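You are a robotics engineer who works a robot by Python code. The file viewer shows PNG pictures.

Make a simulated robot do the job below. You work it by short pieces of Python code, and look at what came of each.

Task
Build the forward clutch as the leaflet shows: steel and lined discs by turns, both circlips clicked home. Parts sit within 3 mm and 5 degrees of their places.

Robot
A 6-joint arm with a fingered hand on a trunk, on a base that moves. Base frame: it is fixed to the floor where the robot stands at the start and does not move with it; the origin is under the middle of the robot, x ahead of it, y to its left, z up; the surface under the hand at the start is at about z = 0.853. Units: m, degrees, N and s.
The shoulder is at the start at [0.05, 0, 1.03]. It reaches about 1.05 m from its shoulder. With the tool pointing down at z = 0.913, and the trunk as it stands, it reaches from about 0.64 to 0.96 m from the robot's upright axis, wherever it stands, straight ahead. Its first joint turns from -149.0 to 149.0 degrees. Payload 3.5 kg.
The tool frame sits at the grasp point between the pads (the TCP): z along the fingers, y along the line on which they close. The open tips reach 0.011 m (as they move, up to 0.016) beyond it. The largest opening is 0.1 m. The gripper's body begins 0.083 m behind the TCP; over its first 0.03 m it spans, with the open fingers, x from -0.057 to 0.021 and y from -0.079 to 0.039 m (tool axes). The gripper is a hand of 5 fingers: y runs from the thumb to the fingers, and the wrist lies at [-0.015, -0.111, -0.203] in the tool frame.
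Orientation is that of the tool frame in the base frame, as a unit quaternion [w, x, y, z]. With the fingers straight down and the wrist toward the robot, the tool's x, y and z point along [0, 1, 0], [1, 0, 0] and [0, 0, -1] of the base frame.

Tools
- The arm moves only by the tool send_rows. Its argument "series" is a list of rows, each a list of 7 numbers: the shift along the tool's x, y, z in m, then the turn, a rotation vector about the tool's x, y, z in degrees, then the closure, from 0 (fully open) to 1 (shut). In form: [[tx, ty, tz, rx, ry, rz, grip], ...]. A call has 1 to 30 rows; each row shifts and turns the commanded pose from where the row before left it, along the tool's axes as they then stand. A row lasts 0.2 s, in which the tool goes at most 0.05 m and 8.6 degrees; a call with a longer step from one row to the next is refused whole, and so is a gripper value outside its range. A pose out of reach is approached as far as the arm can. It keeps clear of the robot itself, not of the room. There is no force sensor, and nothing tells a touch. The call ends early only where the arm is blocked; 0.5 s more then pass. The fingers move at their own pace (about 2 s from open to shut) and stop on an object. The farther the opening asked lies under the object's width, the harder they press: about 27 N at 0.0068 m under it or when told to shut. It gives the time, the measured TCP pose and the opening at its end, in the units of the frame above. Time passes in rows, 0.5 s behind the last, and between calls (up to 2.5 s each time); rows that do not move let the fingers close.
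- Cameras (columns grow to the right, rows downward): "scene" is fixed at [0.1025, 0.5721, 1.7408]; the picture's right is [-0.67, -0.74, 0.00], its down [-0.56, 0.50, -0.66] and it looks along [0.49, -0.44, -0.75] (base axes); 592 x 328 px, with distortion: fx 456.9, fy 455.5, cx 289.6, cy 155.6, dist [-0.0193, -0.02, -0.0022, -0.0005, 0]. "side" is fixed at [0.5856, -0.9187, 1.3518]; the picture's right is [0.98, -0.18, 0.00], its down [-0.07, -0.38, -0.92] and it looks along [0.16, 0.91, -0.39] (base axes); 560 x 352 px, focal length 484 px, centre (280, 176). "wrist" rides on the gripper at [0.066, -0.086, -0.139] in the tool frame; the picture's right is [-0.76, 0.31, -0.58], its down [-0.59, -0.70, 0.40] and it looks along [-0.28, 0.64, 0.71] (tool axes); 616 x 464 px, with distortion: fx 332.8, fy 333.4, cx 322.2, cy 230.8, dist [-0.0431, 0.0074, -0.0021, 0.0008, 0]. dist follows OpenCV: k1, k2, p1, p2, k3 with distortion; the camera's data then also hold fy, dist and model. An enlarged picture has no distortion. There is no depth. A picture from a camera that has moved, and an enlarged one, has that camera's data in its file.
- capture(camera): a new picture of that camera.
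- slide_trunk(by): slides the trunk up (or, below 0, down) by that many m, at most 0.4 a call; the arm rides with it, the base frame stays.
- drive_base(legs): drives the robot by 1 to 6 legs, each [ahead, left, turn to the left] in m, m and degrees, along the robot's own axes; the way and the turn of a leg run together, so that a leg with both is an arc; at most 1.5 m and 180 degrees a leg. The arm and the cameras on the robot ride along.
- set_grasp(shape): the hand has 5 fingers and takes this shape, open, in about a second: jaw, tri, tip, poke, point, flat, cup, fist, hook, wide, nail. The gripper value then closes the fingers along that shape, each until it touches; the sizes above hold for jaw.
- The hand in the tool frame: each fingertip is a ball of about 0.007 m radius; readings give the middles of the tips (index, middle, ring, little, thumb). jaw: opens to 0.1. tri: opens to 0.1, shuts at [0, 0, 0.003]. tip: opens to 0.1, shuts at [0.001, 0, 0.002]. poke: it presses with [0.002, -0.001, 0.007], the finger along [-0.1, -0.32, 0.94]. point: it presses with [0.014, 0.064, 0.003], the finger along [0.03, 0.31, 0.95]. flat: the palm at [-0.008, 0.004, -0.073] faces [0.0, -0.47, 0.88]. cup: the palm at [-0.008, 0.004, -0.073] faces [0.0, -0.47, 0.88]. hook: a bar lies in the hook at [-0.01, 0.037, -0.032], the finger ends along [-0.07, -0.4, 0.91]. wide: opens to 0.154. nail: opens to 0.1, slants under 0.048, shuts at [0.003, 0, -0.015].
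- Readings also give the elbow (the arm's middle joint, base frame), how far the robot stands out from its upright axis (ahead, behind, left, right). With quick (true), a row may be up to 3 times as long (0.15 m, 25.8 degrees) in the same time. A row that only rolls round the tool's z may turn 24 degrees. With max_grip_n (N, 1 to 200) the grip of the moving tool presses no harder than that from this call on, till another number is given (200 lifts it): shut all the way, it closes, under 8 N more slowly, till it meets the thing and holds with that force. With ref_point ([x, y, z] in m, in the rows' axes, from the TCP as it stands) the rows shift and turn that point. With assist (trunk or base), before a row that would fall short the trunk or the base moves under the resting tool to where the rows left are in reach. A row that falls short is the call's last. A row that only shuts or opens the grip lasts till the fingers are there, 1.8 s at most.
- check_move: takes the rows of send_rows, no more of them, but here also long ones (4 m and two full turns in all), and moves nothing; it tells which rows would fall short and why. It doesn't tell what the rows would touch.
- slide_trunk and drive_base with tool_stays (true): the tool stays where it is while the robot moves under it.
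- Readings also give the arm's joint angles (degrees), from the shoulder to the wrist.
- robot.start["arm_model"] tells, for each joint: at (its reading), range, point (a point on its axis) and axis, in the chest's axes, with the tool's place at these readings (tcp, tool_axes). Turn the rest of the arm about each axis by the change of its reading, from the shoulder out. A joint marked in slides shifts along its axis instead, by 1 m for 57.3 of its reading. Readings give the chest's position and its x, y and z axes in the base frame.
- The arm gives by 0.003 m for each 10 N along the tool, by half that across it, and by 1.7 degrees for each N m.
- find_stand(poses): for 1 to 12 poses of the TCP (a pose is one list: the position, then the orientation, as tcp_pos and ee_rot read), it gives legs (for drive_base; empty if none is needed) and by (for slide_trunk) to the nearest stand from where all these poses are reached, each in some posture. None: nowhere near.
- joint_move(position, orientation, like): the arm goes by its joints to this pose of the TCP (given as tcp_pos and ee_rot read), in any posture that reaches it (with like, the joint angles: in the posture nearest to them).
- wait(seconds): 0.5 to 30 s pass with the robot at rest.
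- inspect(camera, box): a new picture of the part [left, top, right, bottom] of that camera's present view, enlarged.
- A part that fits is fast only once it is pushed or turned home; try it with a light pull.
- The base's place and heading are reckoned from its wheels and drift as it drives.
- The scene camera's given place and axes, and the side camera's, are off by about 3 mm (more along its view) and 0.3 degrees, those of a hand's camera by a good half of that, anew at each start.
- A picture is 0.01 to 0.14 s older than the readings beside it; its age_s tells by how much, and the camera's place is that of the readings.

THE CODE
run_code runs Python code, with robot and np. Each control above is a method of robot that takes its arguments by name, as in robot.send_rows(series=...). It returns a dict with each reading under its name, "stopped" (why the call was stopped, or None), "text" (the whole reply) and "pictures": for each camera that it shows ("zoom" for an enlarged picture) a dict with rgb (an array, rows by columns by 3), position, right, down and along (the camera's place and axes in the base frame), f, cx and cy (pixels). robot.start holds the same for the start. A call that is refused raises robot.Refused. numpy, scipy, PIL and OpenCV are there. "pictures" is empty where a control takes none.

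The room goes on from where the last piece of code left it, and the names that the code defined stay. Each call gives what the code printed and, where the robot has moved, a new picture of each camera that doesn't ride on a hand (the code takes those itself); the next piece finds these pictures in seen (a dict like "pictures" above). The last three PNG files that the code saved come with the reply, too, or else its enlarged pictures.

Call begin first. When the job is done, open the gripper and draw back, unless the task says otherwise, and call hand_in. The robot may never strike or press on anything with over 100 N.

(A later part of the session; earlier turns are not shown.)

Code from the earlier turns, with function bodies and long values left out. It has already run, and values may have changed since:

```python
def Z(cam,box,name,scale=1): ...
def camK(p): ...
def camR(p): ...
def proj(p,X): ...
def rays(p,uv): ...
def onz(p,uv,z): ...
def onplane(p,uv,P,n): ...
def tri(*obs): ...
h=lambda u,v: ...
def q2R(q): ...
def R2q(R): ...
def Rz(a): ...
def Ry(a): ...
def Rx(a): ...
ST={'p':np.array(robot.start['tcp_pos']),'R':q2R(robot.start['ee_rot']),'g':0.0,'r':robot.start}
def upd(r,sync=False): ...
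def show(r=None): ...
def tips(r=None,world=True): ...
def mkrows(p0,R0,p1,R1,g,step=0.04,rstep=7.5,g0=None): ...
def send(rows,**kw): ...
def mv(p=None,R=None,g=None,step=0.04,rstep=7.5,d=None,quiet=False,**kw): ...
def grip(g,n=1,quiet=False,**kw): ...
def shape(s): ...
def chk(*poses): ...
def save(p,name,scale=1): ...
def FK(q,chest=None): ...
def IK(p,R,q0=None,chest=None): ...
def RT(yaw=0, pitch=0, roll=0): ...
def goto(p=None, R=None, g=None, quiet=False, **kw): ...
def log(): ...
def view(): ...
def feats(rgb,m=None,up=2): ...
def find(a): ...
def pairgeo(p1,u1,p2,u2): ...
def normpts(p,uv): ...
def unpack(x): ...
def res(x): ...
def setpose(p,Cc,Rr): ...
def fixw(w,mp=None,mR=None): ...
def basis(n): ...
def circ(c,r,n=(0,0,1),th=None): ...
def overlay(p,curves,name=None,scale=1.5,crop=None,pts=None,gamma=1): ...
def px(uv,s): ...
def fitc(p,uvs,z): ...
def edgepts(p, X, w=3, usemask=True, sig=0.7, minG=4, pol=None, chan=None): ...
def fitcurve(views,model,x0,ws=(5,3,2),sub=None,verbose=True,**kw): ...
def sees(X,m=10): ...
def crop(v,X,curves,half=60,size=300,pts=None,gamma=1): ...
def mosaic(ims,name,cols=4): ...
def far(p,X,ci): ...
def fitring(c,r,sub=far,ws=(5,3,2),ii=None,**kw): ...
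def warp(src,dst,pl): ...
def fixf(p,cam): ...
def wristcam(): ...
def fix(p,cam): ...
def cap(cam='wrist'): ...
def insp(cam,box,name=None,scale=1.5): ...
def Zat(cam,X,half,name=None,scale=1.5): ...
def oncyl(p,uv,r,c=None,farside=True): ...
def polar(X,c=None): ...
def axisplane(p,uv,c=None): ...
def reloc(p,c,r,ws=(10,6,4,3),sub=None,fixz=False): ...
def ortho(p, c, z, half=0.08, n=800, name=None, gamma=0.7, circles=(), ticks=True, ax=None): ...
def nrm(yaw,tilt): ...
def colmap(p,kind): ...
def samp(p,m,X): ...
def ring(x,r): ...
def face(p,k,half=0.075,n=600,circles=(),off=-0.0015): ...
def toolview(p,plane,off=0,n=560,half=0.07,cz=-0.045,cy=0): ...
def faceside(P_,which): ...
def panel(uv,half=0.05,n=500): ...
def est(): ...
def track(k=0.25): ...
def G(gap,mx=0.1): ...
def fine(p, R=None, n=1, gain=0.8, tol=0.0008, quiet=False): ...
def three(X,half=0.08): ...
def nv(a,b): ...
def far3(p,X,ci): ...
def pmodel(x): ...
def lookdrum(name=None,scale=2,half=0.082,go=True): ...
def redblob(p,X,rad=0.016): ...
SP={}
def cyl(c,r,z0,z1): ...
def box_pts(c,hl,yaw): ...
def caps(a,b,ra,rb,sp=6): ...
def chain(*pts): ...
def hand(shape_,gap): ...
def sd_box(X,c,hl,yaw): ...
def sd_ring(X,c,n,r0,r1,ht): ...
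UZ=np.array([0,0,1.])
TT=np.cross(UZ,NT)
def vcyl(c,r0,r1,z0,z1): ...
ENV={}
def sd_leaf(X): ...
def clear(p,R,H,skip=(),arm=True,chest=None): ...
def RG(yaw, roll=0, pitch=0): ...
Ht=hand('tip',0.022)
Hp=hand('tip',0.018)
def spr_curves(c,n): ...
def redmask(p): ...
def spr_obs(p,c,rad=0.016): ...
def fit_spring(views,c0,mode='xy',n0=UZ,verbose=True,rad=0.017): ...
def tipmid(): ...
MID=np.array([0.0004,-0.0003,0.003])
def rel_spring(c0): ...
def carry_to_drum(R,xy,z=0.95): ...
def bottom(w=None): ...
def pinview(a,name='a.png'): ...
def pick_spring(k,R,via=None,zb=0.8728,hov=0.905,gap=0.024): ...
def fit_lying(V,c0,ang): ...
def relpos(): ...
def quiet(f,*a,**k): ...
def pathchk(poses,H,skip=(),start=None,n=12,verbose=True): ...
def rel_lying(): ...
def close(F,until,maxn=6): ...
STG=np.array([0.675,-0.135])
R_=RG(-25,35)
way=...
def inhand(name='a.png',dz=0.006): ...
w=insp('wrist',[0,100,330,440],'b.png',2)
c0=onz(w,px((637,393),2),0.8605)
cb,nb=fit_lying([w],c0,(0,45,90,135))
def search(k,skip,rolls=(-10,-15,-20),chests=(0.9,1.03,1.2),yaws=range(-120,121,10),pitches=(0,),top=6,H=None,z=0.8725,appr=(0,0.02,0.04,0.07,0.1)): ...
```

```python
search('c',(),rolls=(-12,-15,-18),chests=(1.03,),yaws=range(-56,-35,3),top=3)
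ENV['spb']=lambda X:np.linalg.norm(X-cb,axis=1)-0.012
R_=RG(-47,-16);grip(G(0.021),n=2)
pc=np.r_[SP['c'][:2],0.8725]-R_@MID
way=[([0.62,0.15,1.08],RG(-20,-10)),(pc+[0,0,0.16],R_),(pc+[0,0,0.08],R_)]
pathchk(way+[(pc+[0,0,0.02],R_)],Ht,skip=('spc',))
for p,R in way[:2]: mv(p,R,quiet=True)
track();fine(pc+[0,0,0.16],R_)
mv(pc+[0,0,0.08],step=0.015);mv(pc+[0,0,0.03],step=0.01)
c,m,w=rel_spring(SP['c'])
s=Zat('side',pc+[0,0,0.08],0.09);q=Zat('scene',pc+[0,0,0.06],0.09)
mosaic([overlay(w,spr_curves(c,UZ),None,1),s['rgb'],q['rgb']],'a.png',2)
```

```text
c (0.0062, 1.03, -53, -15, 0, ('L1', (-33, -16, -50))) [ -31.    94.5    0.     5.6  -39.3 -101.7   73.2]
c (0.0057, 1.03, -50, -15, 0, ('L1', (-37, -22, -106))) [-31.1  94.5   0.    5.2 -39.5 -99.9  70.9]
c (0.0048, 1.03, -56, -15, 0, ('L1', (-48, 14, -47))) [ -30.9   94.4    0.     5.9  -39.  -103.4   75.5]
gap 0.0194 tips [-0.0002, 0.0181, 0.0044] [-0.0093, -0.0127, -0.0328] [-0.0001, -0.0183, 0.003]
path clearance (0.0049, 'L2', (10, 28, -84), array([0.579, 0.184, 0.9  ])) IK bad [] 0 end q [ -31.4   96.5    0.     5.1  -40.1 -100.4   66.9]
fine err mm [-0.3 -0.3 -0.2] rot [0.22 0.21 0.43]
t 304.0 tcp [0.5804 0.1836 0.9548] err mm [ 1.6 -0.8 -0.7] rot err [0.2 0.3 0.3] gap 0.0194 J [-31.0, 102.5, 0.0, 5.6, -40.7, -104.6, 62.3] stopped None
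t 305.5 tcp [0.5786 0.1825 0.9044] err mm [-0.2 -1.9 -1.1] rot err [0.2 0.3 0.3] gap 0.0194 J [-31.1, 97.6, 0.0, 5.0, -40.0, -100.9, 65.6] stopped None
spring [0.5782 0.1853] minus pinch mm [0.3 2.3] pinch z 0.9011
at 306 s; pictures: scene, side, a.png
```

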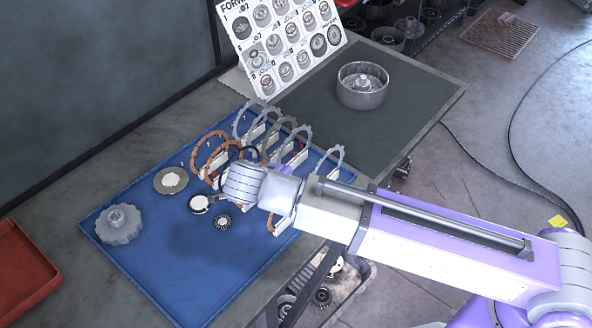

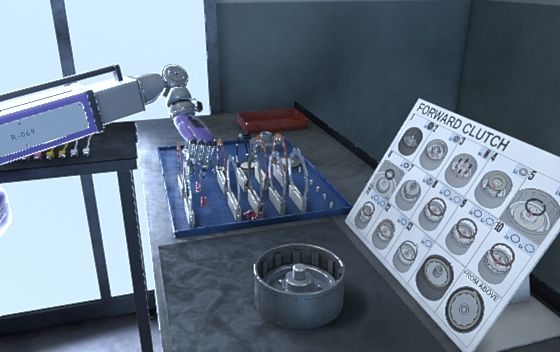

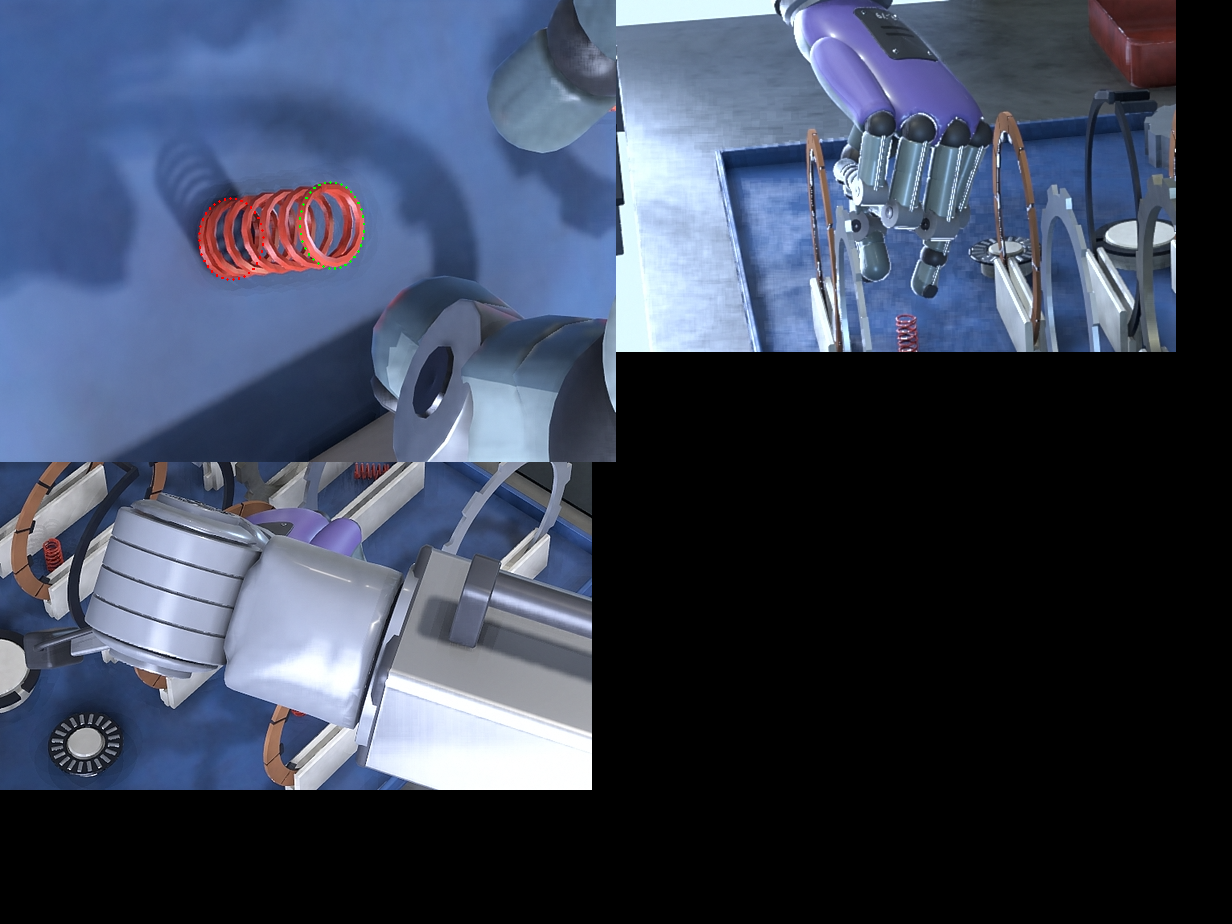

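```python
def align_spring(c,zb=0.8725,tol=0.0006):
    c,m,w=quiet(rel_spring,c)
    if m[2]>0.887:
        mv(d=np.r_[(c-m)[:2],0.885-m[2]],step=0.006,quiet=True);c,m,w=quiet(rel_spring,c)
    mv(d=np.r_[(c-m)[:2]*0.8,zb-m[2]],step=0.004,quiet=True)
    for i in range(6):
        c,m,w=quiet(rel_spring,c);e=w['Rt'].T@np.r_[(c-m)[:2],0];print('err tool mm',np.round(e[:2]*1000,1),'z',m[2].round(4))
        if abs(e[0])<tol and abs(e[1])<0.0015 and abs(m[2]-zb)<0.0015: return c,True
        mv(d=np.r_[(c-m)[:2]*0.8,(zb-m[2])*0.5],quiet=True)
    return c,False
def held_pos(n_t,zt=None):
    # spring centre in the tool frame, from the wrist camera alone
    w=Zat('wrist',ST['mp']+ST['mR']@[0,0.002,0.008],0.03)
    c,n=fit_spring([w],w['tcp']+w['Rt']@([0.0004,0.002,0.003]-n_t*0.007),'xyz',w['Rt']@n_t,verbose=False)
    if c is None: return None,w
    return w['Rt'].T@(c-w['tcp']),w
c,ok=align_spring(c)
if ok:
    close(3,0.011);n_t=ST['R'].T@UZ
    ims=[]
    ct,w=held_pos(n_t);print(ct);ims.append(w['rgb'])
    mv(d=[0,0,0.003],quiet=True)
    for i in range(4):
        ct,w=held_pos(n_t);print(ST['r']['t'],ct,ST['r']['finger_gap']);upd(robot.wait(seconds=4))
    ims.append(w['rgb']);mosaic(ims,'a.png',2)
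```

```text
err tool mm [0.7 0.5] z 0.8717
err tool mm [ 0.2 -0.8] z 0.8721
gap 0.0158 tips [0.0007, 0.0135, 0.0032] [-0.0081, -0.0137, -0.0382] [0.0015, -0.0077, 0.0038]
[0.0021 0.0069 0.0121]
313.1 [0.0019 0.0071 0.0124] 0.0158
317.1 [0.0014 0.0071 0.0128] 0.0157
321.1 [-0.0171  0.0734  0.1254] 0.0033
325.1 [-0.0167  0.0727  0.1241] 0.0
at 329 s; pictures: scene, side, a.png
```

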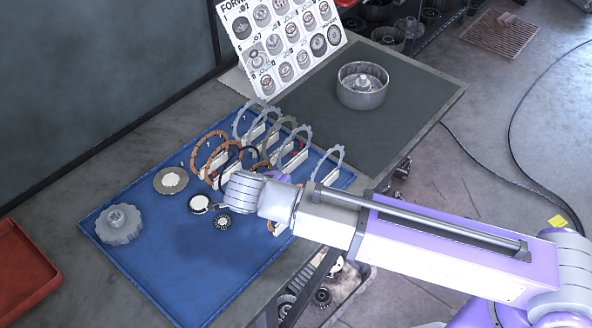

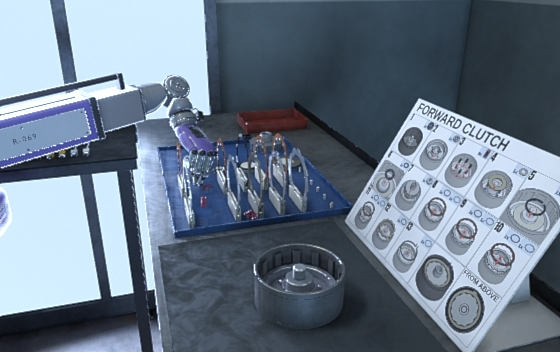

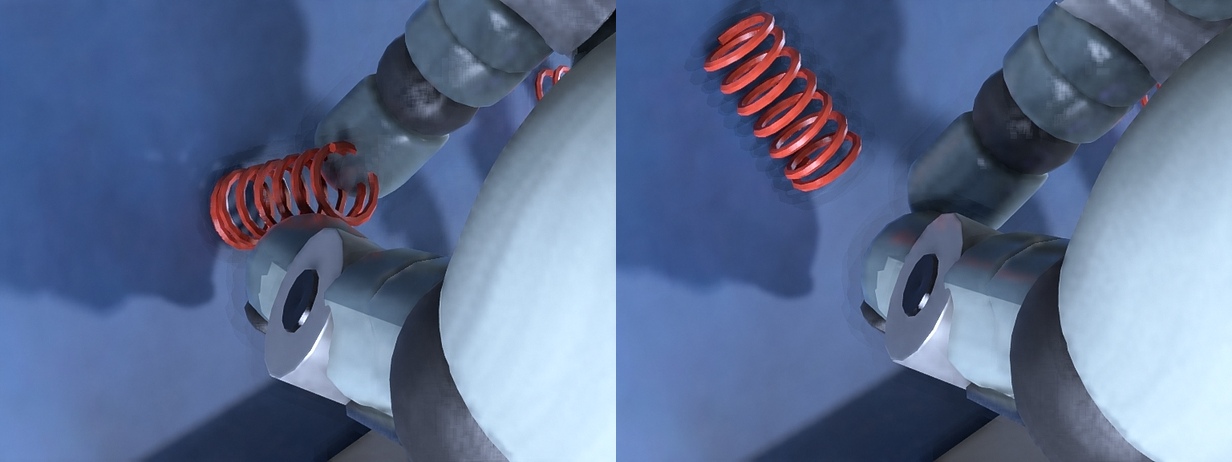

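```python
c0=onz(w,(783-616,100),0.8605)
grip(G(0.034),n=2)
mv(d=[0,0,0.012],step=0.005)
w=Zat('wrist',c0,0.035);cc,nc=fit_lying([w],c0,(0,45,90,135))
overlay(w,spr_curves(cc,nc),'a.png',1)
ENV.pop('spc',None)
az=np.degrees(np.arctan2(nc[1],nc[0]))
SP['c']=cc
search('c',(),rolls=(-30,-20,-10,0,10,20),chests=(1.03,),yaws=[round(az+k) for k in (-180,0,180)],H=hand('tip',0.032),z=0.8628)
```

```text
gap 0.0291 tips [-0.0004, 0.0241, 0.0044] [-0.0081, -0.0122, -0.032] [0.0005, -0.0251, 0.0038]
t 335.5 tcp [0.5801 0.1868 0.8905] err mm [ 0.2  0.3 -1.3] rot err [0.2 0.2 0.5] gap 0.0291 J [-31.2, 96.2, 0.0, 5.1, -39.8, -99.9, 66.7] stopped None
lying [0.5985 0.1934 0.8605] 33.2 0.19
c (-0.0107, 1.03, 33, 0, 0, ('L2', (-49, 18, -84))) [-14.5  94.6   0.    0.1  12.8 -59.7 -21.5]
c (-0.0115, 1.03, 33, 10, 0, ('L2', (-11, 30, -84))) [-10.6  93.8   0.    0.8  23.7 -63.2 -24. ]
c (-0.0115, 1.03, 33, 20, 0, ('L2', (-31, 16, -88))) [ -7.   92.3   0.    1.5  33.6 -67.  -25.5]
at 336 s; pictures: scene, side, a.png
```

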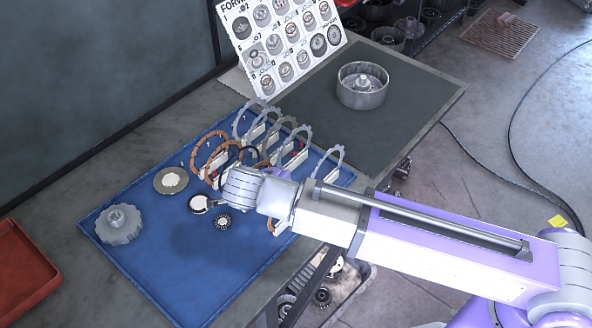

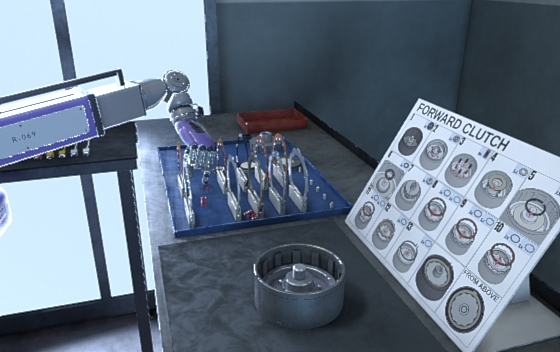

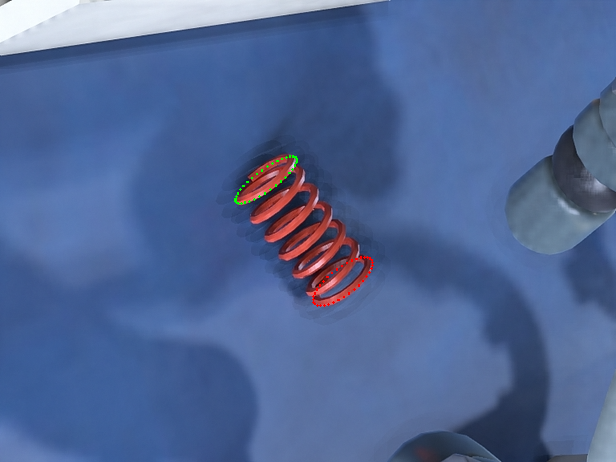

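```python
search('c',(),rolls=(-15,-10,-5,0,5,10,15),chests=(1.03,),yaws=(-67,-57,-47),pitches=(-8,0,8),H=hand('tip',0.019),z=0.8625,top=4)
search('c',(),rolls=(-50,-40,-30,-20,-10,0,10),chests=(1.03,),yaws=(23,33,43,53),pitches=(0,6,12),H=hand('tip',0.030),z=0.8625,top=4)
search('c',(),rolls=(-15,-10,-5,0,5,10,15),chests=(1.2,),yaws=(113,123),pitches=(-8,0,8),H=hand('tip',0.019),z=0.8625,top=4)
```

```text
c (0.0068, 1.03, -67, 0, -8, ('L1', (-34, -30, -110))) [-27.5  95.2   0.    5.2 -29.1 -96.7  91.5]
c (0.0064, 1.03, -67, -5, 8, ('L2', (10, 28, -84))) [ -32.9   92.1    0.     6.5  -44.4 -102.4   92.7]
c (0.0029, 1.03, -67, -5, 0, ('L2', (10, 28, -84))) [ -30.3   93.8    0.     6.3  -36.8 -101.4   90.6]
c (0.0023, 1.03, -67, 0, 0, ('L1', (-34, -30, -110))) [-30.5  93.8   0.    5.3 -37.  -97.6  93.7]
c (-0.0077, 1.03, 23, -50, 0, ('L1', (-29, -41, -115))) [-36.4  87.2   0.    0.2 -56.2 -62.   12.1]
c (-0.0096, 1.03, 53, -10, 0, ('L2', (-49, 18, -84))) [-14.2  94.5   0.    0.1  18.1 -60.5 -46.3]
c (-0.0103, 1.03, 53, 0, 6, ('L2', (-49, 18, -84))) [ -9.3  93.    0.    0.5  32.  -63.  -50.7]
c (-0.0109, 1.03, 33, 0, 0, ('L2', (-49, 18, -84))) [-14.5  94.5   0.    0.1  12.8 -59.6 -21.5]
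c (0.0044, 1.2, 123, -10, -8, ('L2', (-48, 14, -47))) [ -11.2   78.6    0.     6.8   30.5  -83.1 -120.7]
c (0.0034, 1.2, 113, -15, -8, ('L2', (-48, 14, -47))) [ -10.8   77.7    0.     5.1   32.9  -73.9 -116.5]
c (-0.0017, 1.2, 113, -10, -8, ('L2', (-48, 14, -47))) [ -11.2   78.3    0.     6.    31.1  -77.9 -112.4]
c (-0.002, 1.2, 123, -10, 0, ('L2', (-34, -30, -110))) [  -8.6   77.5    0.     7.7   37.4  -87.1 -122.9]
at 336 s; pictures: none, as the robot has not moved
```

```python
grip(G(0.020),n=2)
R_=RG(-66,-3,2);gp=cc.copy();gp[2]=0.8622;pg=gp-R_@MID
Hs=hand('tip',0.020)
p_up=np.r_[ST['p'][:2],1.01]
pathchk([(p_up,ST['R']),(np.r_[pg[:2],1.01],R_),(pg,R_),(pg+TT*0.15+[0,0,0.003],R_)],Hs,skip=('table',))
mv(p_up,step=0.015,quiet=True);mv(np.r_[pg[:2],1.01],R_,quiet=True);track();fine(np.r_[pg[:2],1.01],R_)
mv(np.r_[pg[:2],0.885],step=0.012);
def rel_lie(c0,n0,along=0.0,zb=0.8622):
    w=Zat('wrist',c0,0.03);c,n=quiet(fit_lying,[w],c0,(np.degrees(np.arctan2(n0[1],n0[0])),))
    m=w['tcp']+w['Rt']@MID;g=c+n*along;g[2]=zb;print('goal-pinch mm',np.round((g-m)*1000,1),'axis',np.degrees(np.arctan2(n[1],n[0])).round(1));return g-m,w,c,n
e,w,cc,nc=rel_lie(cc,nc);mv(d=e+[0,0,0.007],step=0.006,quiet=True)
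e,w,cc,nc=rel_lie(cc,nc);mv(d=e*[0.8,0.8,1],step=0.003)
e,w,cc,nc=rel_lie(cc,nc)
s=Zat('side',pg+[0,0,0.07],0.09)
mosaic([overlay(w,spr_curves(cc,nc),None,1),s['rgb']],'a.png',2)
```

```text
gap 0.0256 tips [0.0002, 0.0167, 0.0035] [-0.0082, -0.0109, -0.0318] [-0.0007, -0.0178, 0.0034]
path clearance (0.0036, 'L2', (10, 28, -84), array([0.58 , 0.186, 0.902])) IK bad [] 0 end q [ -43.    93.2    0.    10.1  -37.3 -106.7  101.3]
fine err mm [-1.8  1.  -0.6] rot [ 0.35 -0.05  0.23]
t 344.0 tcp [0.5985 0.1952 0.8836] err mm [ 0.2  2.  -1.4] rot err [ 0.4 -0.   0.2] gap 0.0208 J [-31.1, 95.4, 0.0, 5.8, -38.8, -100.7, 90.4] stopped None
goal-pinch mm [ -0.1  -2.3 -18. ] axis 36.8
goal-pinch mm [-0.5 -0.  -7.2] axis 33.4
t 345.8 tcp [0.5963 0.1931 0.8673] err mm [-1.5  2.2  0.5] rot err [ 0.4 -0.   0.2] gap 0.021 J [-30.9, 93.7, 0.0, 5.6, -38.6, -99.3, 91.2] stopped None
goal-pinch mm [-1.   1.7 -1.6] axis 24.3
at 346 s; pictures: scene, side, a.png
```

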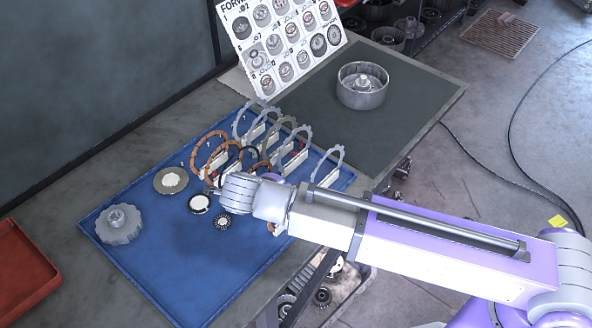

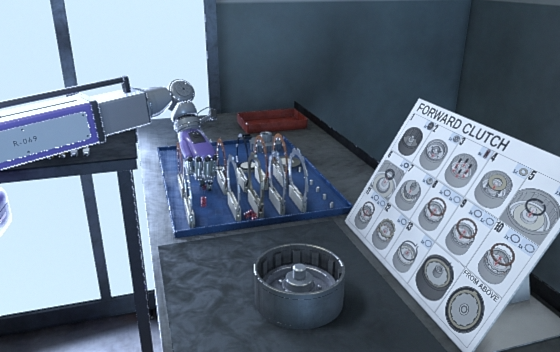

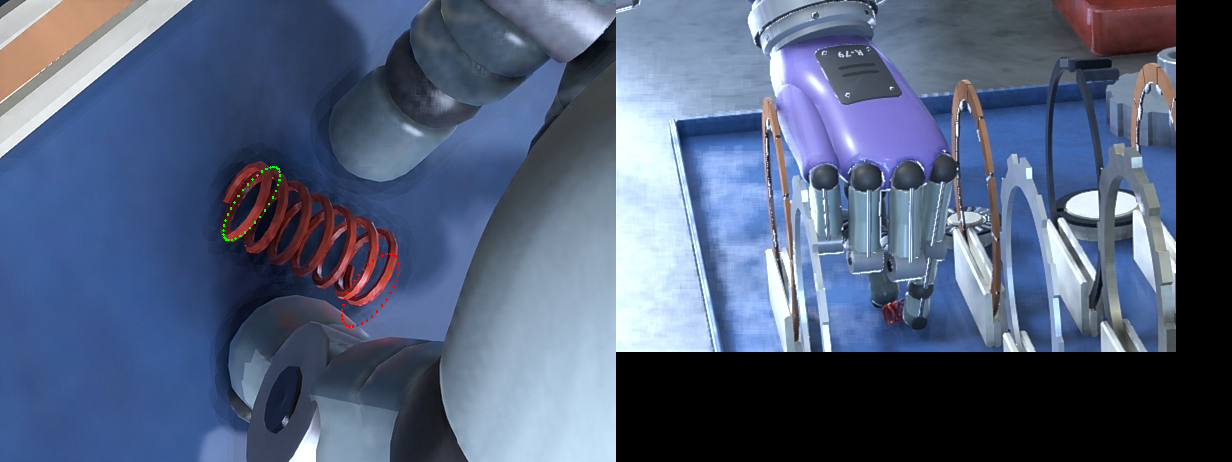

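```python
mv(d=[0,0,-0.0028],step=0.002)
ims=[]
for i in range(6):
    r=grip(1,n=3,max_grip_n=1,quiet=True);T=tips(world=False);print(r['t'],r['finger_gap'],T[0],T[4],T[1])
    if T[0,1]-T[4,1]<0.0255 and i>0: break
def snap(half=0.022): return Zat('wrist',ST['mp']+ST['mR']@[0,0.002,0.005],half)['rgb'][::,::]
ims.append(snap())
mv(d=[0,0,0.005],step=0.003)
for i in range(3):
    ims.append(snap());T=tips(world=False);print(ST['r']['t'],ST['r']['finger_gap'],T[0],T[4]);upd(robot.wait(seconds=2))
mosaic(ims,'a.png',2)
```

```text
t 346.5 tcp [0.5963 0.1931 0.8666] err mm [-1.5  2.2  2.6] rot err [ 0.6 -0.1  0.3] gap 0.0195 J [-30.9, 93.8, 0.0, 5.5, -38.4, -99.2, 91.3] stopped None
348.2 0.0179 [0.001  0.0141 0.0032] [ 0.001  -0.0109  0.0037] [-0.0092 -0.0124 -0.0344]
348.9 0.018 [0.001  0.0141 0.0032] [ 0.001  -0.0109  0.0037] [-0.0092 -0.0124 -0.0344]
t 349.8 tcp [0.5979 0.1911 0.869 ] err mm [ 0.1  0.2 -0. ] rot err [ 0.3 -0.2  0.2] gap 0.0172 J [-30.9, 93.9, 0.0, 5.5, -38.6, -99.5, 91.2] stopped None
349.8 0.0172 [0.0009 0.0161 0.0035] [ 0.001  -0.0109  0.0037]
352.2 0.0113 [0.0016 0.0152 0.0031] [ 0.0017 -0.0077  0.0037]
354.2 0.0102 [-0.001   0.0184  0.0041] [ 0.0017 -0.0077  0.0037]
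at 358 s; pictures: scene, side, a.png
```

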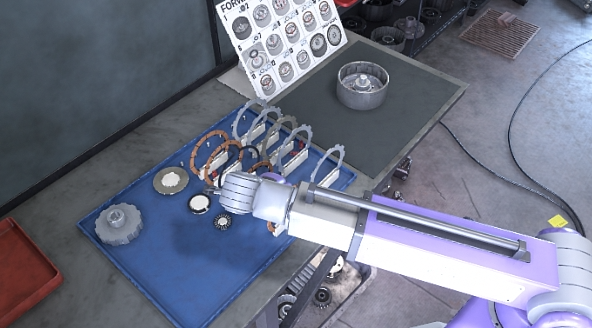

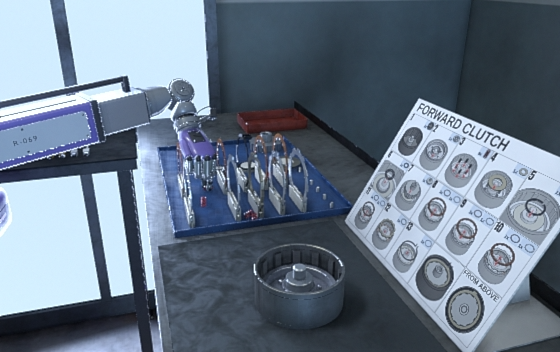

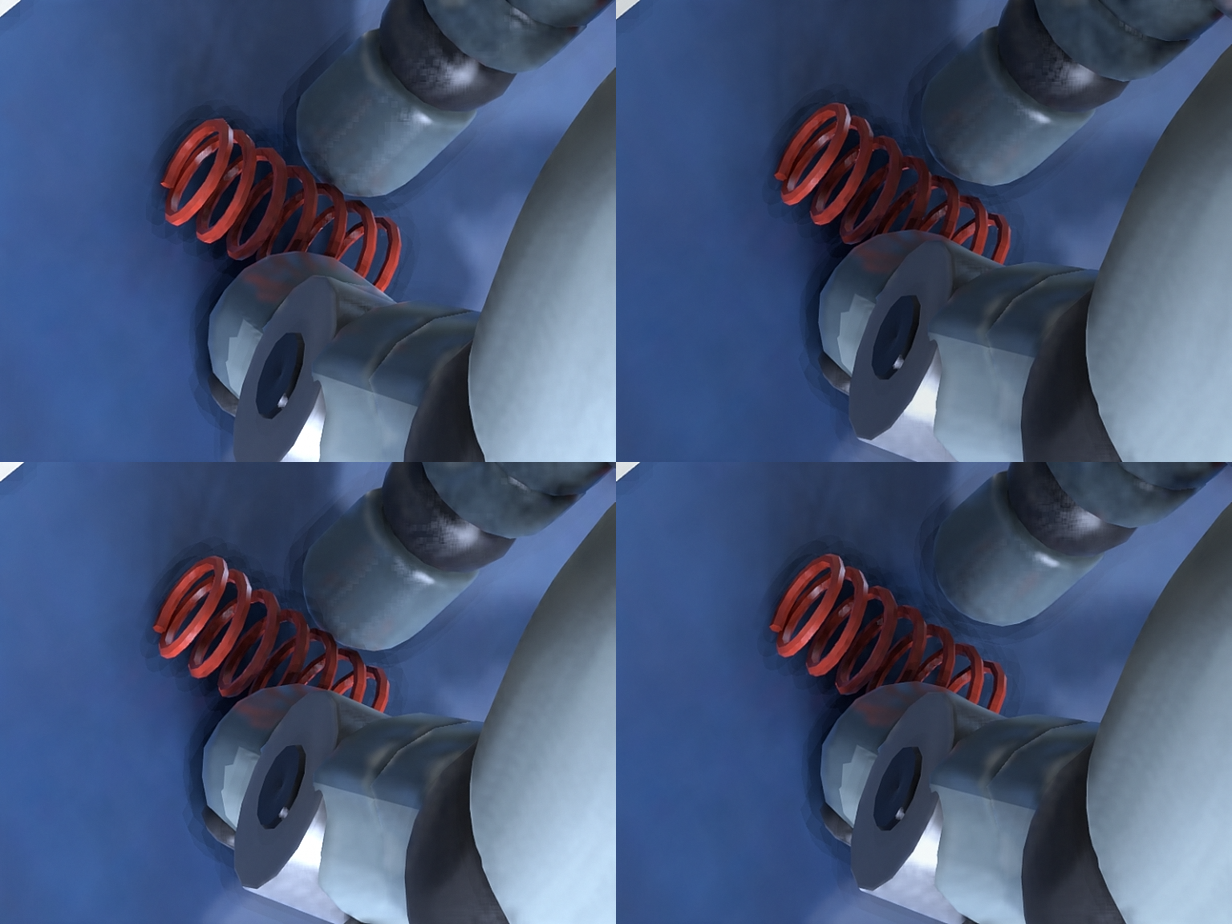

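```python
def tp(): 
    T=tips(world=False);print(ST['r']['t'],'gap',ST['r']['finger_gap'],'idx',np.round(T[0]*1000,1),'thumb',np.round(T[4]*1000,1),'mid',np.round(T[1]*1000,1))
grip(G(0.020),n=3,max_grip_n=200)
e,w,cc,nc=rel_lie(cc,np.array([np.cos(.58),np.sin(.58),0]))
mv(d=np.r_[e[:2]*0.5,-0.0035],step=0.002)
ims=[]
grip(0.915,n=4,quiet=True);tp();grip(0.915,n=4,quiet=True);tp()
ims.append(snap())
mv(d=[0,0,0.005],step=0.003)
for i in range(3):
    ims.append(snap());tp();upd(robot.wait(seconds=2))
mosaic(ims,'a.png',2)
```

```text
gap 0.0203 tips [0.0, 0.0176, 0.0042] [-0.0092, -0.0119, -0.0315] [0.0003, -0.0178, 0.0032]
goal-pinch mm [ 4.7 -3.8 -3.6] axis 28.1
t 362.0 tcp [0.5988 0.1896 0.8673] err mm [-1.4  0.6  1.8] rot err [ 0.3 -0.2  0.2] gap 0.0204 J [-30.7, 93.7, 0.0, 5.6, -38.6, -99.1, 91.1] stopped None
364.2 gap 0.0109 idx [ 0.6 11.7  2.7] thumb [ 1.6 -3.6 -0.3] mid [ -8.9 -12.9 -40.2]
365.5 gap 0.0033 idx [ 1.2 11.   3.2] thumb [ 0.6 -4.5  1.2] mid [ -9.  -13.6 -38.2]
t 366.5 tcp [0.6006 0.19   0.8706] err mm [0.4 1.  0.1] rot err [0.3 0.1 0.2] gap 0.0086 J [-30.6, 94.1, 0.0, 5.6, -38.6, -99.4, 90.8] stopped None
366.5 gap 0.0086 idx [ 0.5 12.3  3.2] thumb [ -0.2 -13.2   2.5] mid [ -9.3 -12.2 -33.6]
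368.5 gap 0.009 idx [ 0.5 12.3  3.2] thumb [ -0.2 -13.2   2.5] mid [ -9.3 -12.2 -33.6]
370.5 gap 0.009 idx [ 0.5 12.3  3.2] thumb [ -0.2 -13.2   2.5] mid [ -9.3 -12.2 -33.6]
at 372 s; pictures: scene, side, a.png
```

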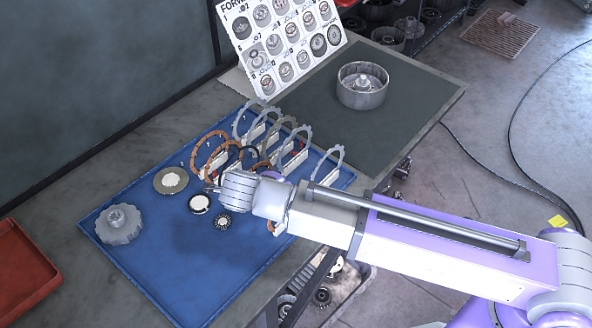

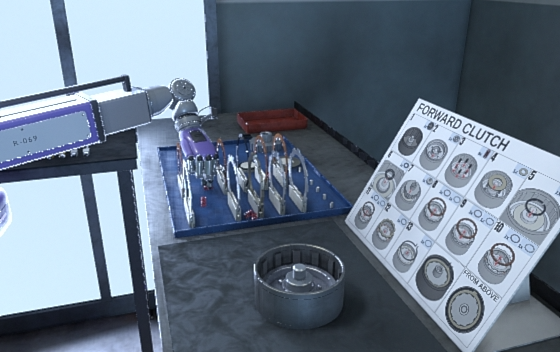

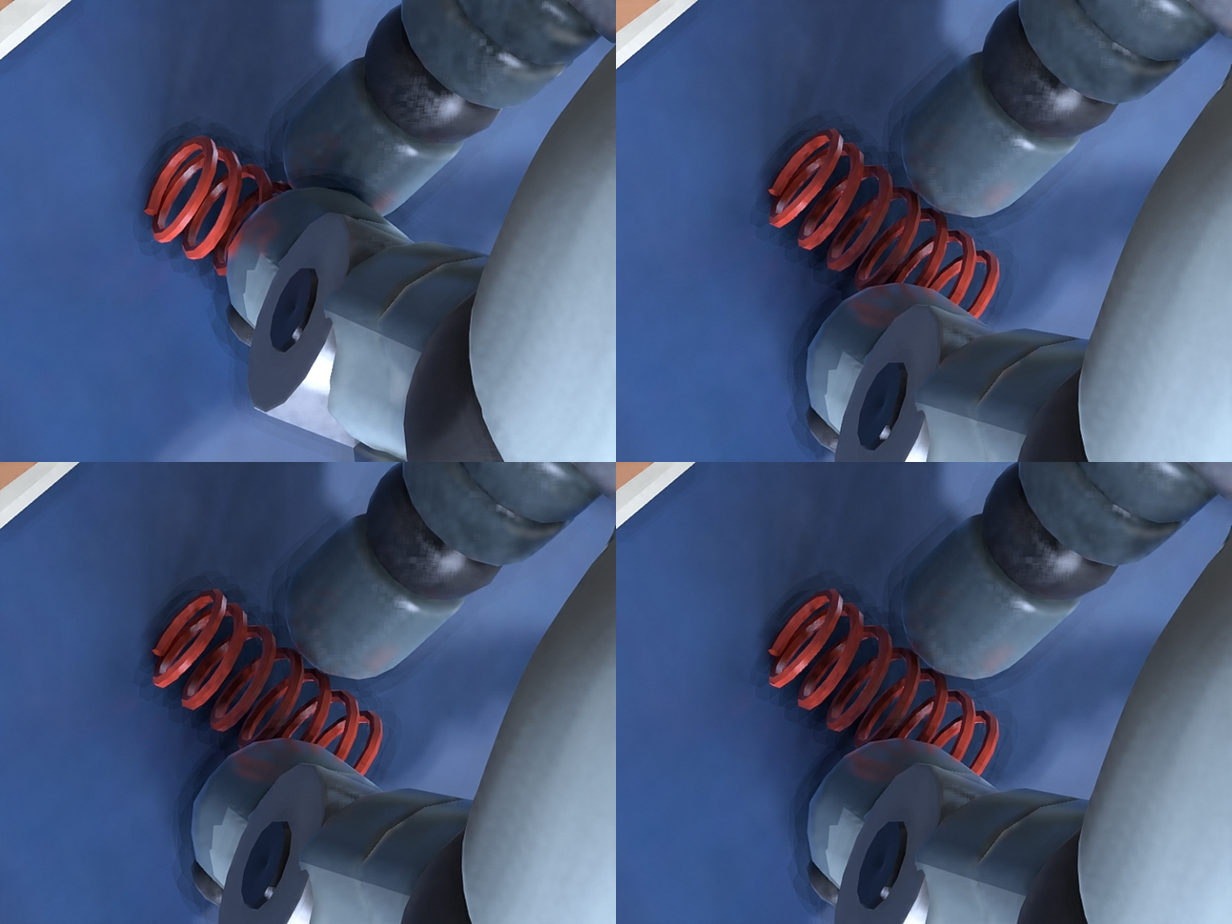

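```python
grip(G(0.018),n=3)
e,w,cc,nc=rel_lie(cc,np.array([np.cos(.58),np.sin(.58),0]))
mv(d=[0,0,-0.0035],step=0.002)
ims=[snap(0.03)]
dirv=np.array([np.cos(np.radians(108)),np.sin(np.radians(108)),0])
for i in range(3):
    mv(d=dirv*0.012,step=0.003);ims.append(snap(0.03))
mosaic(ims,'a.png',2)
```

```text
gap 0.0182 tips [0.0006, 0.016, 0.0031] [-0.0086, -0.0119, -0.0324] [-0.0004, -0.0164, 0.0024]
goal-pinch mm [ 2.2 -2.6 -5.3] axis 22.6
t 374.9 tcp [0.599  0.1906 0.8668] err mm [-1.2  1.6 -0.2] rot err [0.4 0.1 0.2] gap 0.0182 J [-30.6, 93.8, 0.0, 5.6, -38.6, -99.1, 91.0] stopped None
t 376.1 tcp [0.5957 0.2026 0.8669] err mm [-0.7  2.2 -0.1] rot err [0.3 0.1 0.2] gap 0.0181 J [-31.9, 93.7, 0.0, 5.8, -38.5, -99.9, 92.1] stopped None
t 377.5 tcp [0.5903 0.2134 0.8675] err mm [-2.4  1.6  0.5] rot err [0.3 0.1 0.3] gap 0.0176 J [-33.0, 93.7, 0.0, 5.9, -38.4, -100.5, 92.9] stopped None
t 378.6 tcp [0.5881 0.226  0.867 ] err mm [-0.9  2.8 -0. ] rot err [0.3 0.1 0.2] gap 0.0185 J [-34.1, 93.7, 0.0, 6.1, -38.3, -101.3, 93.8] stopped None
at 379 s; pictures: scene, side, a.png
```

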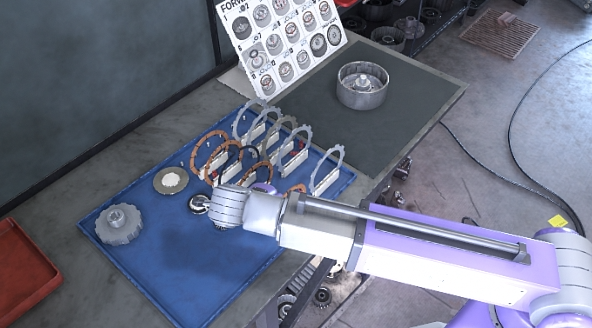

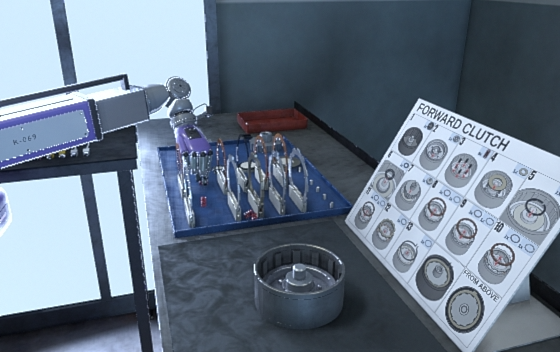

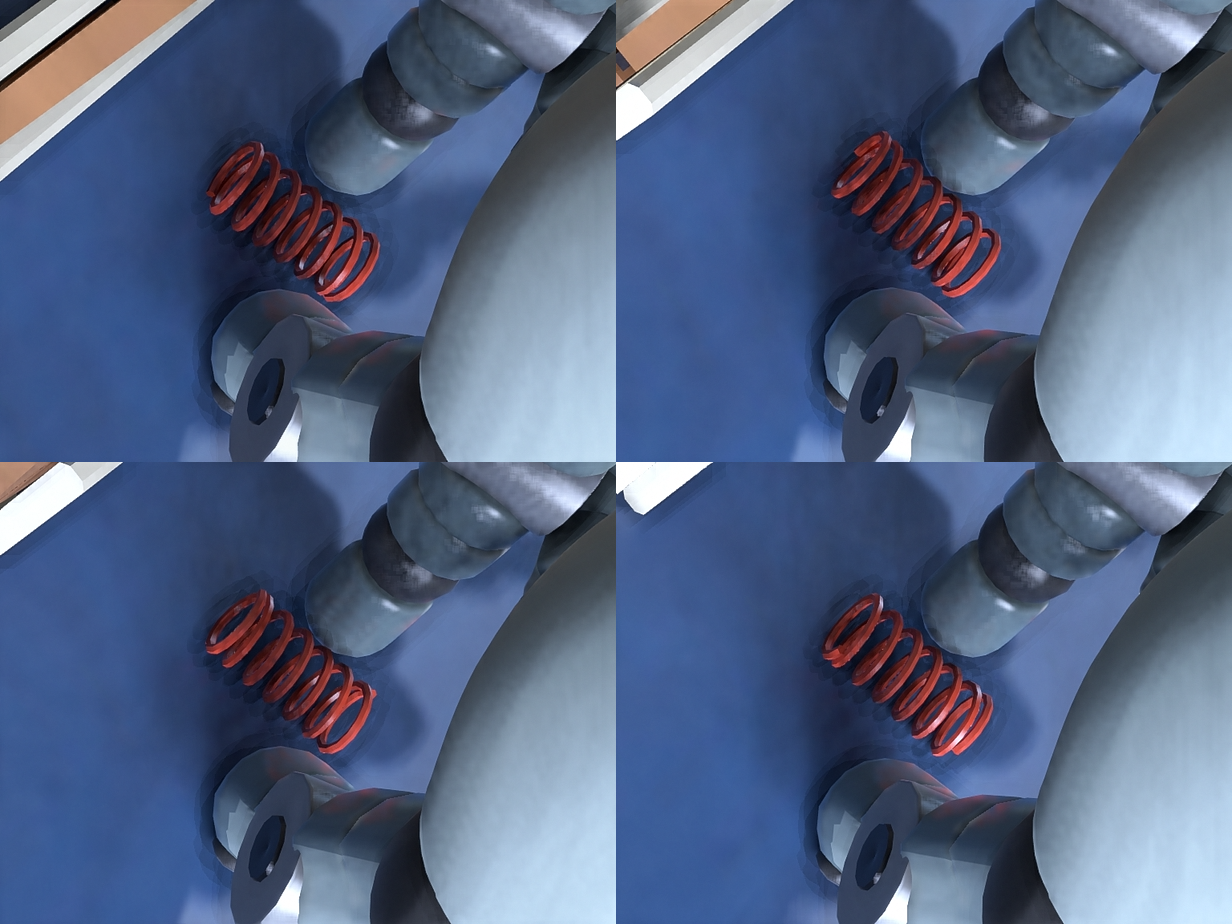

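```python
Hs=hand('tip',0.018)
print(clear(ST['mp'],ST['mR'],Hs,skip=('table',)))
for az_ in (90,96,102,108):
    dv=np.array([np.cos(np.radians(az_)),np.sin(np.radians(az_)),0])
    print(az_,[clear(ST['mp']+dv*s,ST['mR'],Hs,skip=('table',))[:2] for s in (0.01,0.02,0.04,0.06,0.08,0.1,0.13)])
s=Zat('side',ST['mp']+[-0.02,0,0.06],0.07,'a.png',1.5)
```

```text
(0.001, 'L1', (-39, -14, -101))
90 [(0.0025, 'L1'), (0.0041, 'L1'), (0.0072, 'L1'), (0.0106, 'L1'), (0.0122, 'brg'), (0.0149, 'brg'), (0.0326, 'brg')]
96 [(0.0015, 'L1'), (0.002, 'L1'), (0.0031, 'L1'), (0.0049, 'L1'), (0.0199, 'L1'), (0.0245, 'brg'), (0.0415, 'brg')]
102 [(0.0004, 'L1'), (-0.0001, 'L1'), (-0.0011, 'L1'), (-0.0004, 'L1'), (0.017, 'L1'), (0.0337, 'brg'), (0.0505, 'brg')]
108 [(-0.0006, 'L1'), (-0.0022, 'L1'), (-0.0052, 'L1'), (-0.0042, 'L1'), (0.0154, 'L1'), (0.0319, 'L1'), (0.0465, 'rimF')]
at 379 s; pictures: a.png
```

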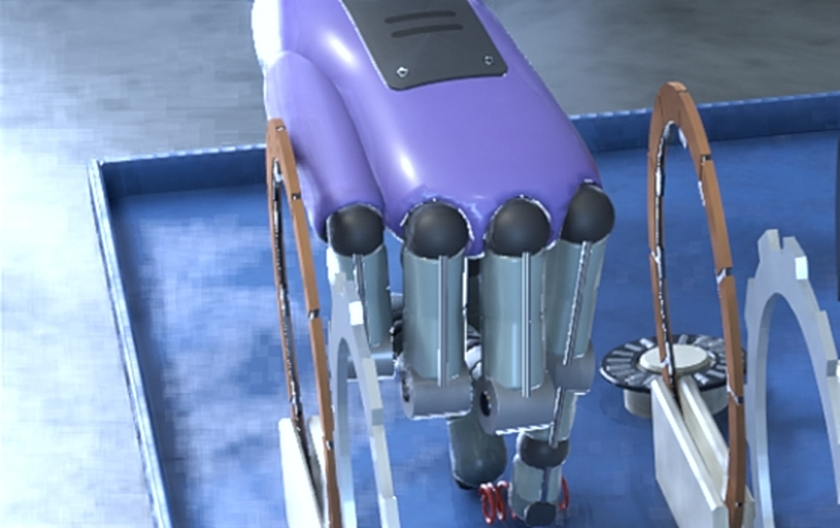

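```python
R_=RG(-66,-9,2);m0=ST['p']+ST['R']@MID
mv(m0-R_@MID,R_,rstep=3)
print([clear(ST['mp']+dirv*s,ST['mR'],Hs,skip=('table',))[:2] for s in (0,0.01,0.02,0.04,0.06,0.08,0.1,0.13)])
ims=[]
for i in range(4):
    mv(d=dirv*0.03,step=0.004,quiet=True)
    w=Zat('wrist',ST['mp']+ST['mR']@[0,0.002,0.005],0.03);ims.append(w['rgb'])
    cc,nc=fit_lying([w],np.r_[ST['mp'][:2],0.8605],(30,));e=w['Rt'].T@(cc-w['tcp']);print(e)
    if abs(e[0])>0.006: break
mosaic(ims,'a.png',2)
```

```text
t 379.7 tcp [0.5893 0.2257 0.8668] err mm [-0.   2.4 -0.2] rot err [ 0.6 -0.2  0.3] gap 0.0171 J [-33.8, 93.6, 0.0, 7.3, -38.2, -105.5, 90.1] stopped None
[(0.007, 'L2'), (0.007, 'L2'), (0.0076, 'L2'), (0.0011, 'L1'), (-0.0005, 'L1'), (0.0168, 'L1'), (0.0343, 'L1'), (0.0507, 'rimF')]
lying [0.5799 0.2491 0.8605] 20.1 0.13
[-0.0005  0.0043  0.0082]
lying [0.5702 0.2761 0.8605] 22.1 0.18
[-0.0022  0.0045  0.0085]
lying [0.5559 0.3054 0.8605] 18.6 0.32
[-0.0051  0.0022  0.0079]
lying [0.5415 0.3267 0.8605] 43.7 1.14
[-0.0131  0.0062  0.0083]
at 388 s; pictures: scene, side, a.png
```

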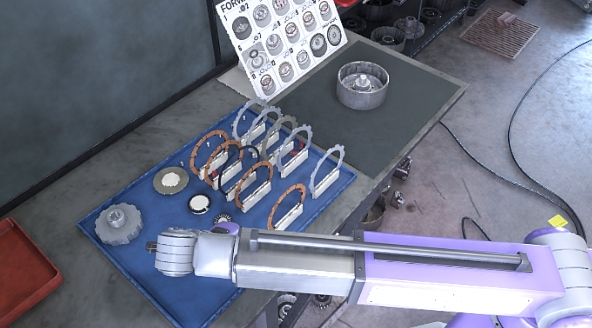

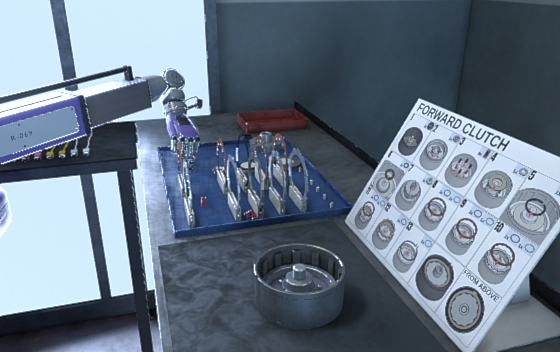

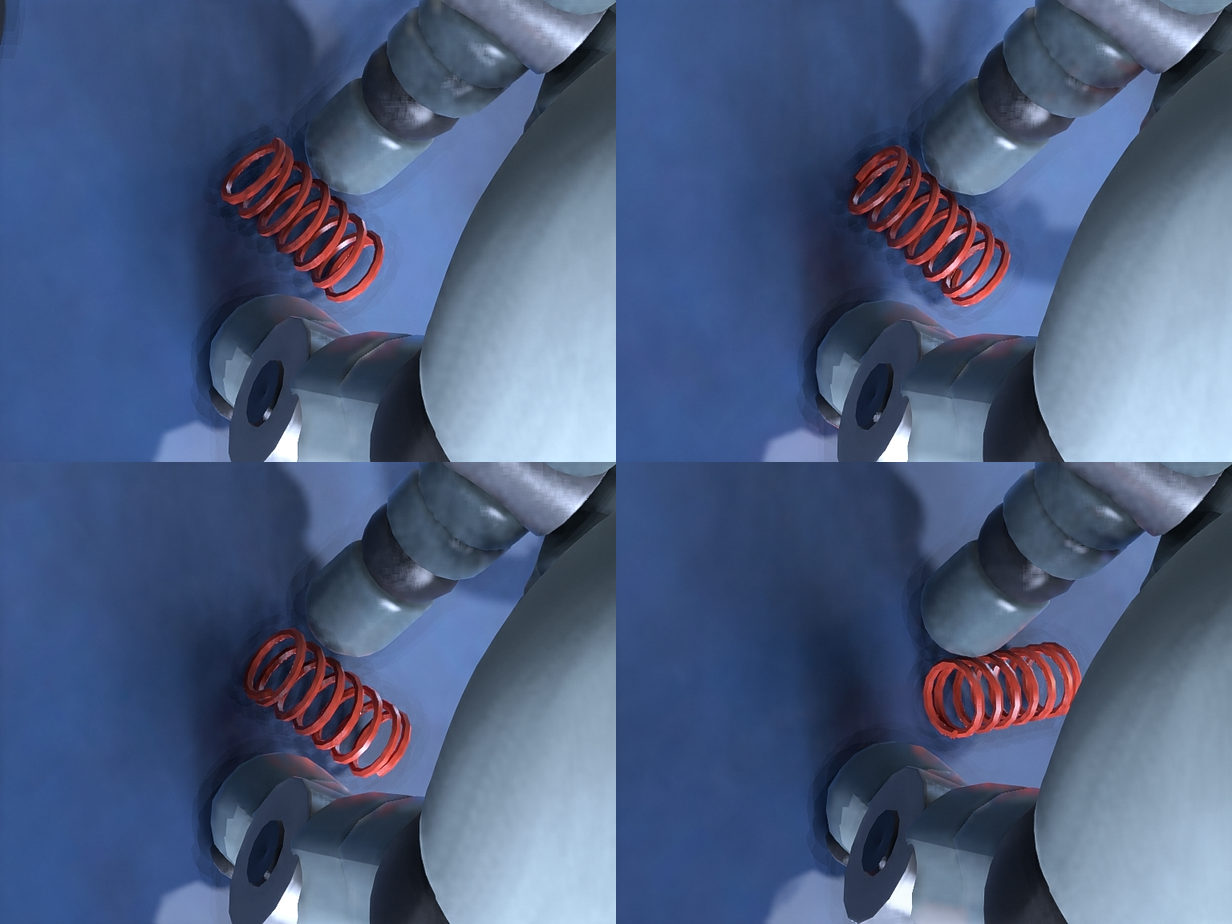

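```python
mv(d=[0,0.005,0.04],step=0.01,quiet=True)
mv([0.56,0.36,0.93],RG(-40,-9),quiet=True)
w=Zat('wrist',cc,0.035);cc,nc=fit_lying([w],cc,(30,75,120))
az=np.degrees(np.arctan2(nc[1],nc[0]));az=(az+70)%180-70;print(az)
grip(G(0.032),n=3)
R_=RG(az,-12);pg=np.r_[cc[:2],0.8632]-R_@MID
print(IK(pg,R_))
pathchk([(pg+[0,0,0.06],R_),(pg+[0,0,0.02],R_)],hand('tip',0.032))
save(w,'a.png')
```

```text
lying [0.5479 0.3222 0.8605] 86.4 1.19
86.409426064402
gap 0.0286 tips [0.001, 0.0235, 0.0037] [-0.0086, -0.0119, -0.0324] [-0.0005, -0.0245, 0.0025]
(array([-24.5,  94.4,   0. ,   1.8,  29.2, -68.3, -70.5]), True)
path clearance (0.0209, 'table', (1, 23, 3), array([0.548, 0.323, 0.886])) IK bad [] 0 end q [-24.5  96.6   0.    1.9  28.8 -70.3 -69.4]
at 392 s; pictures: scene, side, a.png
```

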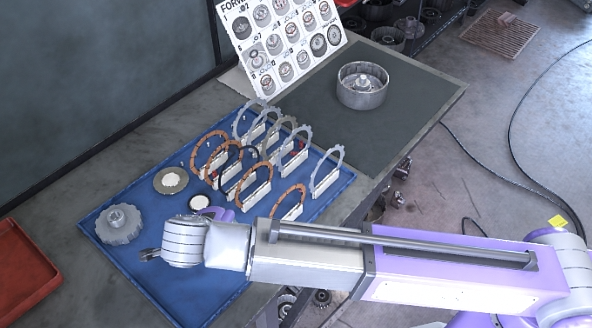

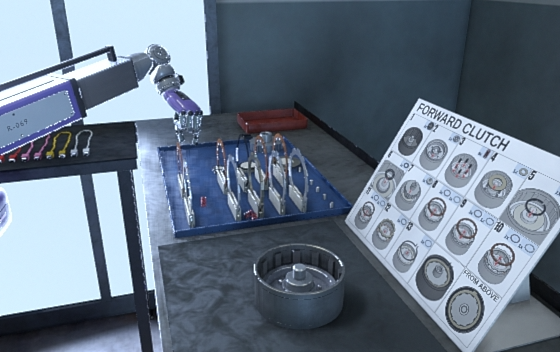

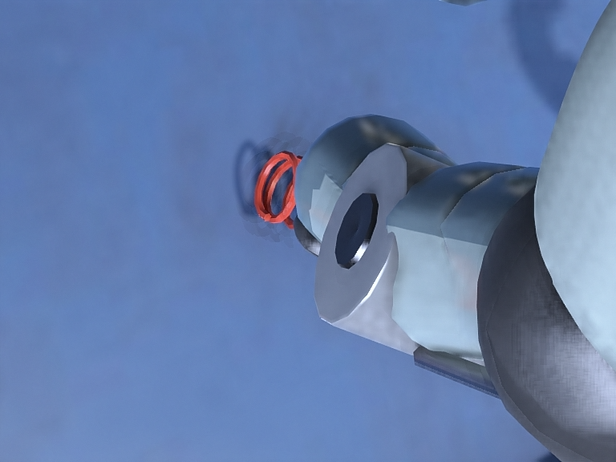

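```python
def redmask(p):
    I=p['rgb'].astype(np.float32);R_,G_,B_=I[...,0],I[...,1],I[...,2]
    m=((R_>1.45*G_+8)&(R_>1.25*B_+5)&(B_>0.7*G_)).astype(np.uint8);return m
mv([0.55,0.325,0.93],RG(60,-12),quiet=True);track()
w=Zat('wrist',cc,0.035);cc,nc=fit_lying([w],cc,(30,75,120));cc,nc=fit_lying([w],cc,(30,75,120))
az=np.degrees(np.arctan2(nc[1],nc[0]));az=(az+70)%180-70;print(az)
R_=RG(az,-12);pg=np.r_[cc[:2],0.8632]-R_@MID
print(IK(pg,R_))
pathchk([(pg+[0,0,0.06],R_),(pg+[0,0,0.02],R_)],hand('tip',0.032))
overlay(w,spr_curves(cc,nc),'a.png',1);
```

```text
lying [0.5451 0.3197 0.8605] 67.9 0.18
lying [0.5451 0.3197 0.8605] 67.9 0.18
67.90187141891448
(array([-27.8,  94.6,   0. ,   0.3,  17.6, -59.8, -48.2]), True)
path clearance (0.0209, 'table', (1, 23, 3), array([0.545, 0.32 , 0.886])) IK bad [] 0 end q [-27.8  96.9   0.    0.4  17.2 -62.  -47.4]
at 396 s; pictures: scene, side, a.png
```

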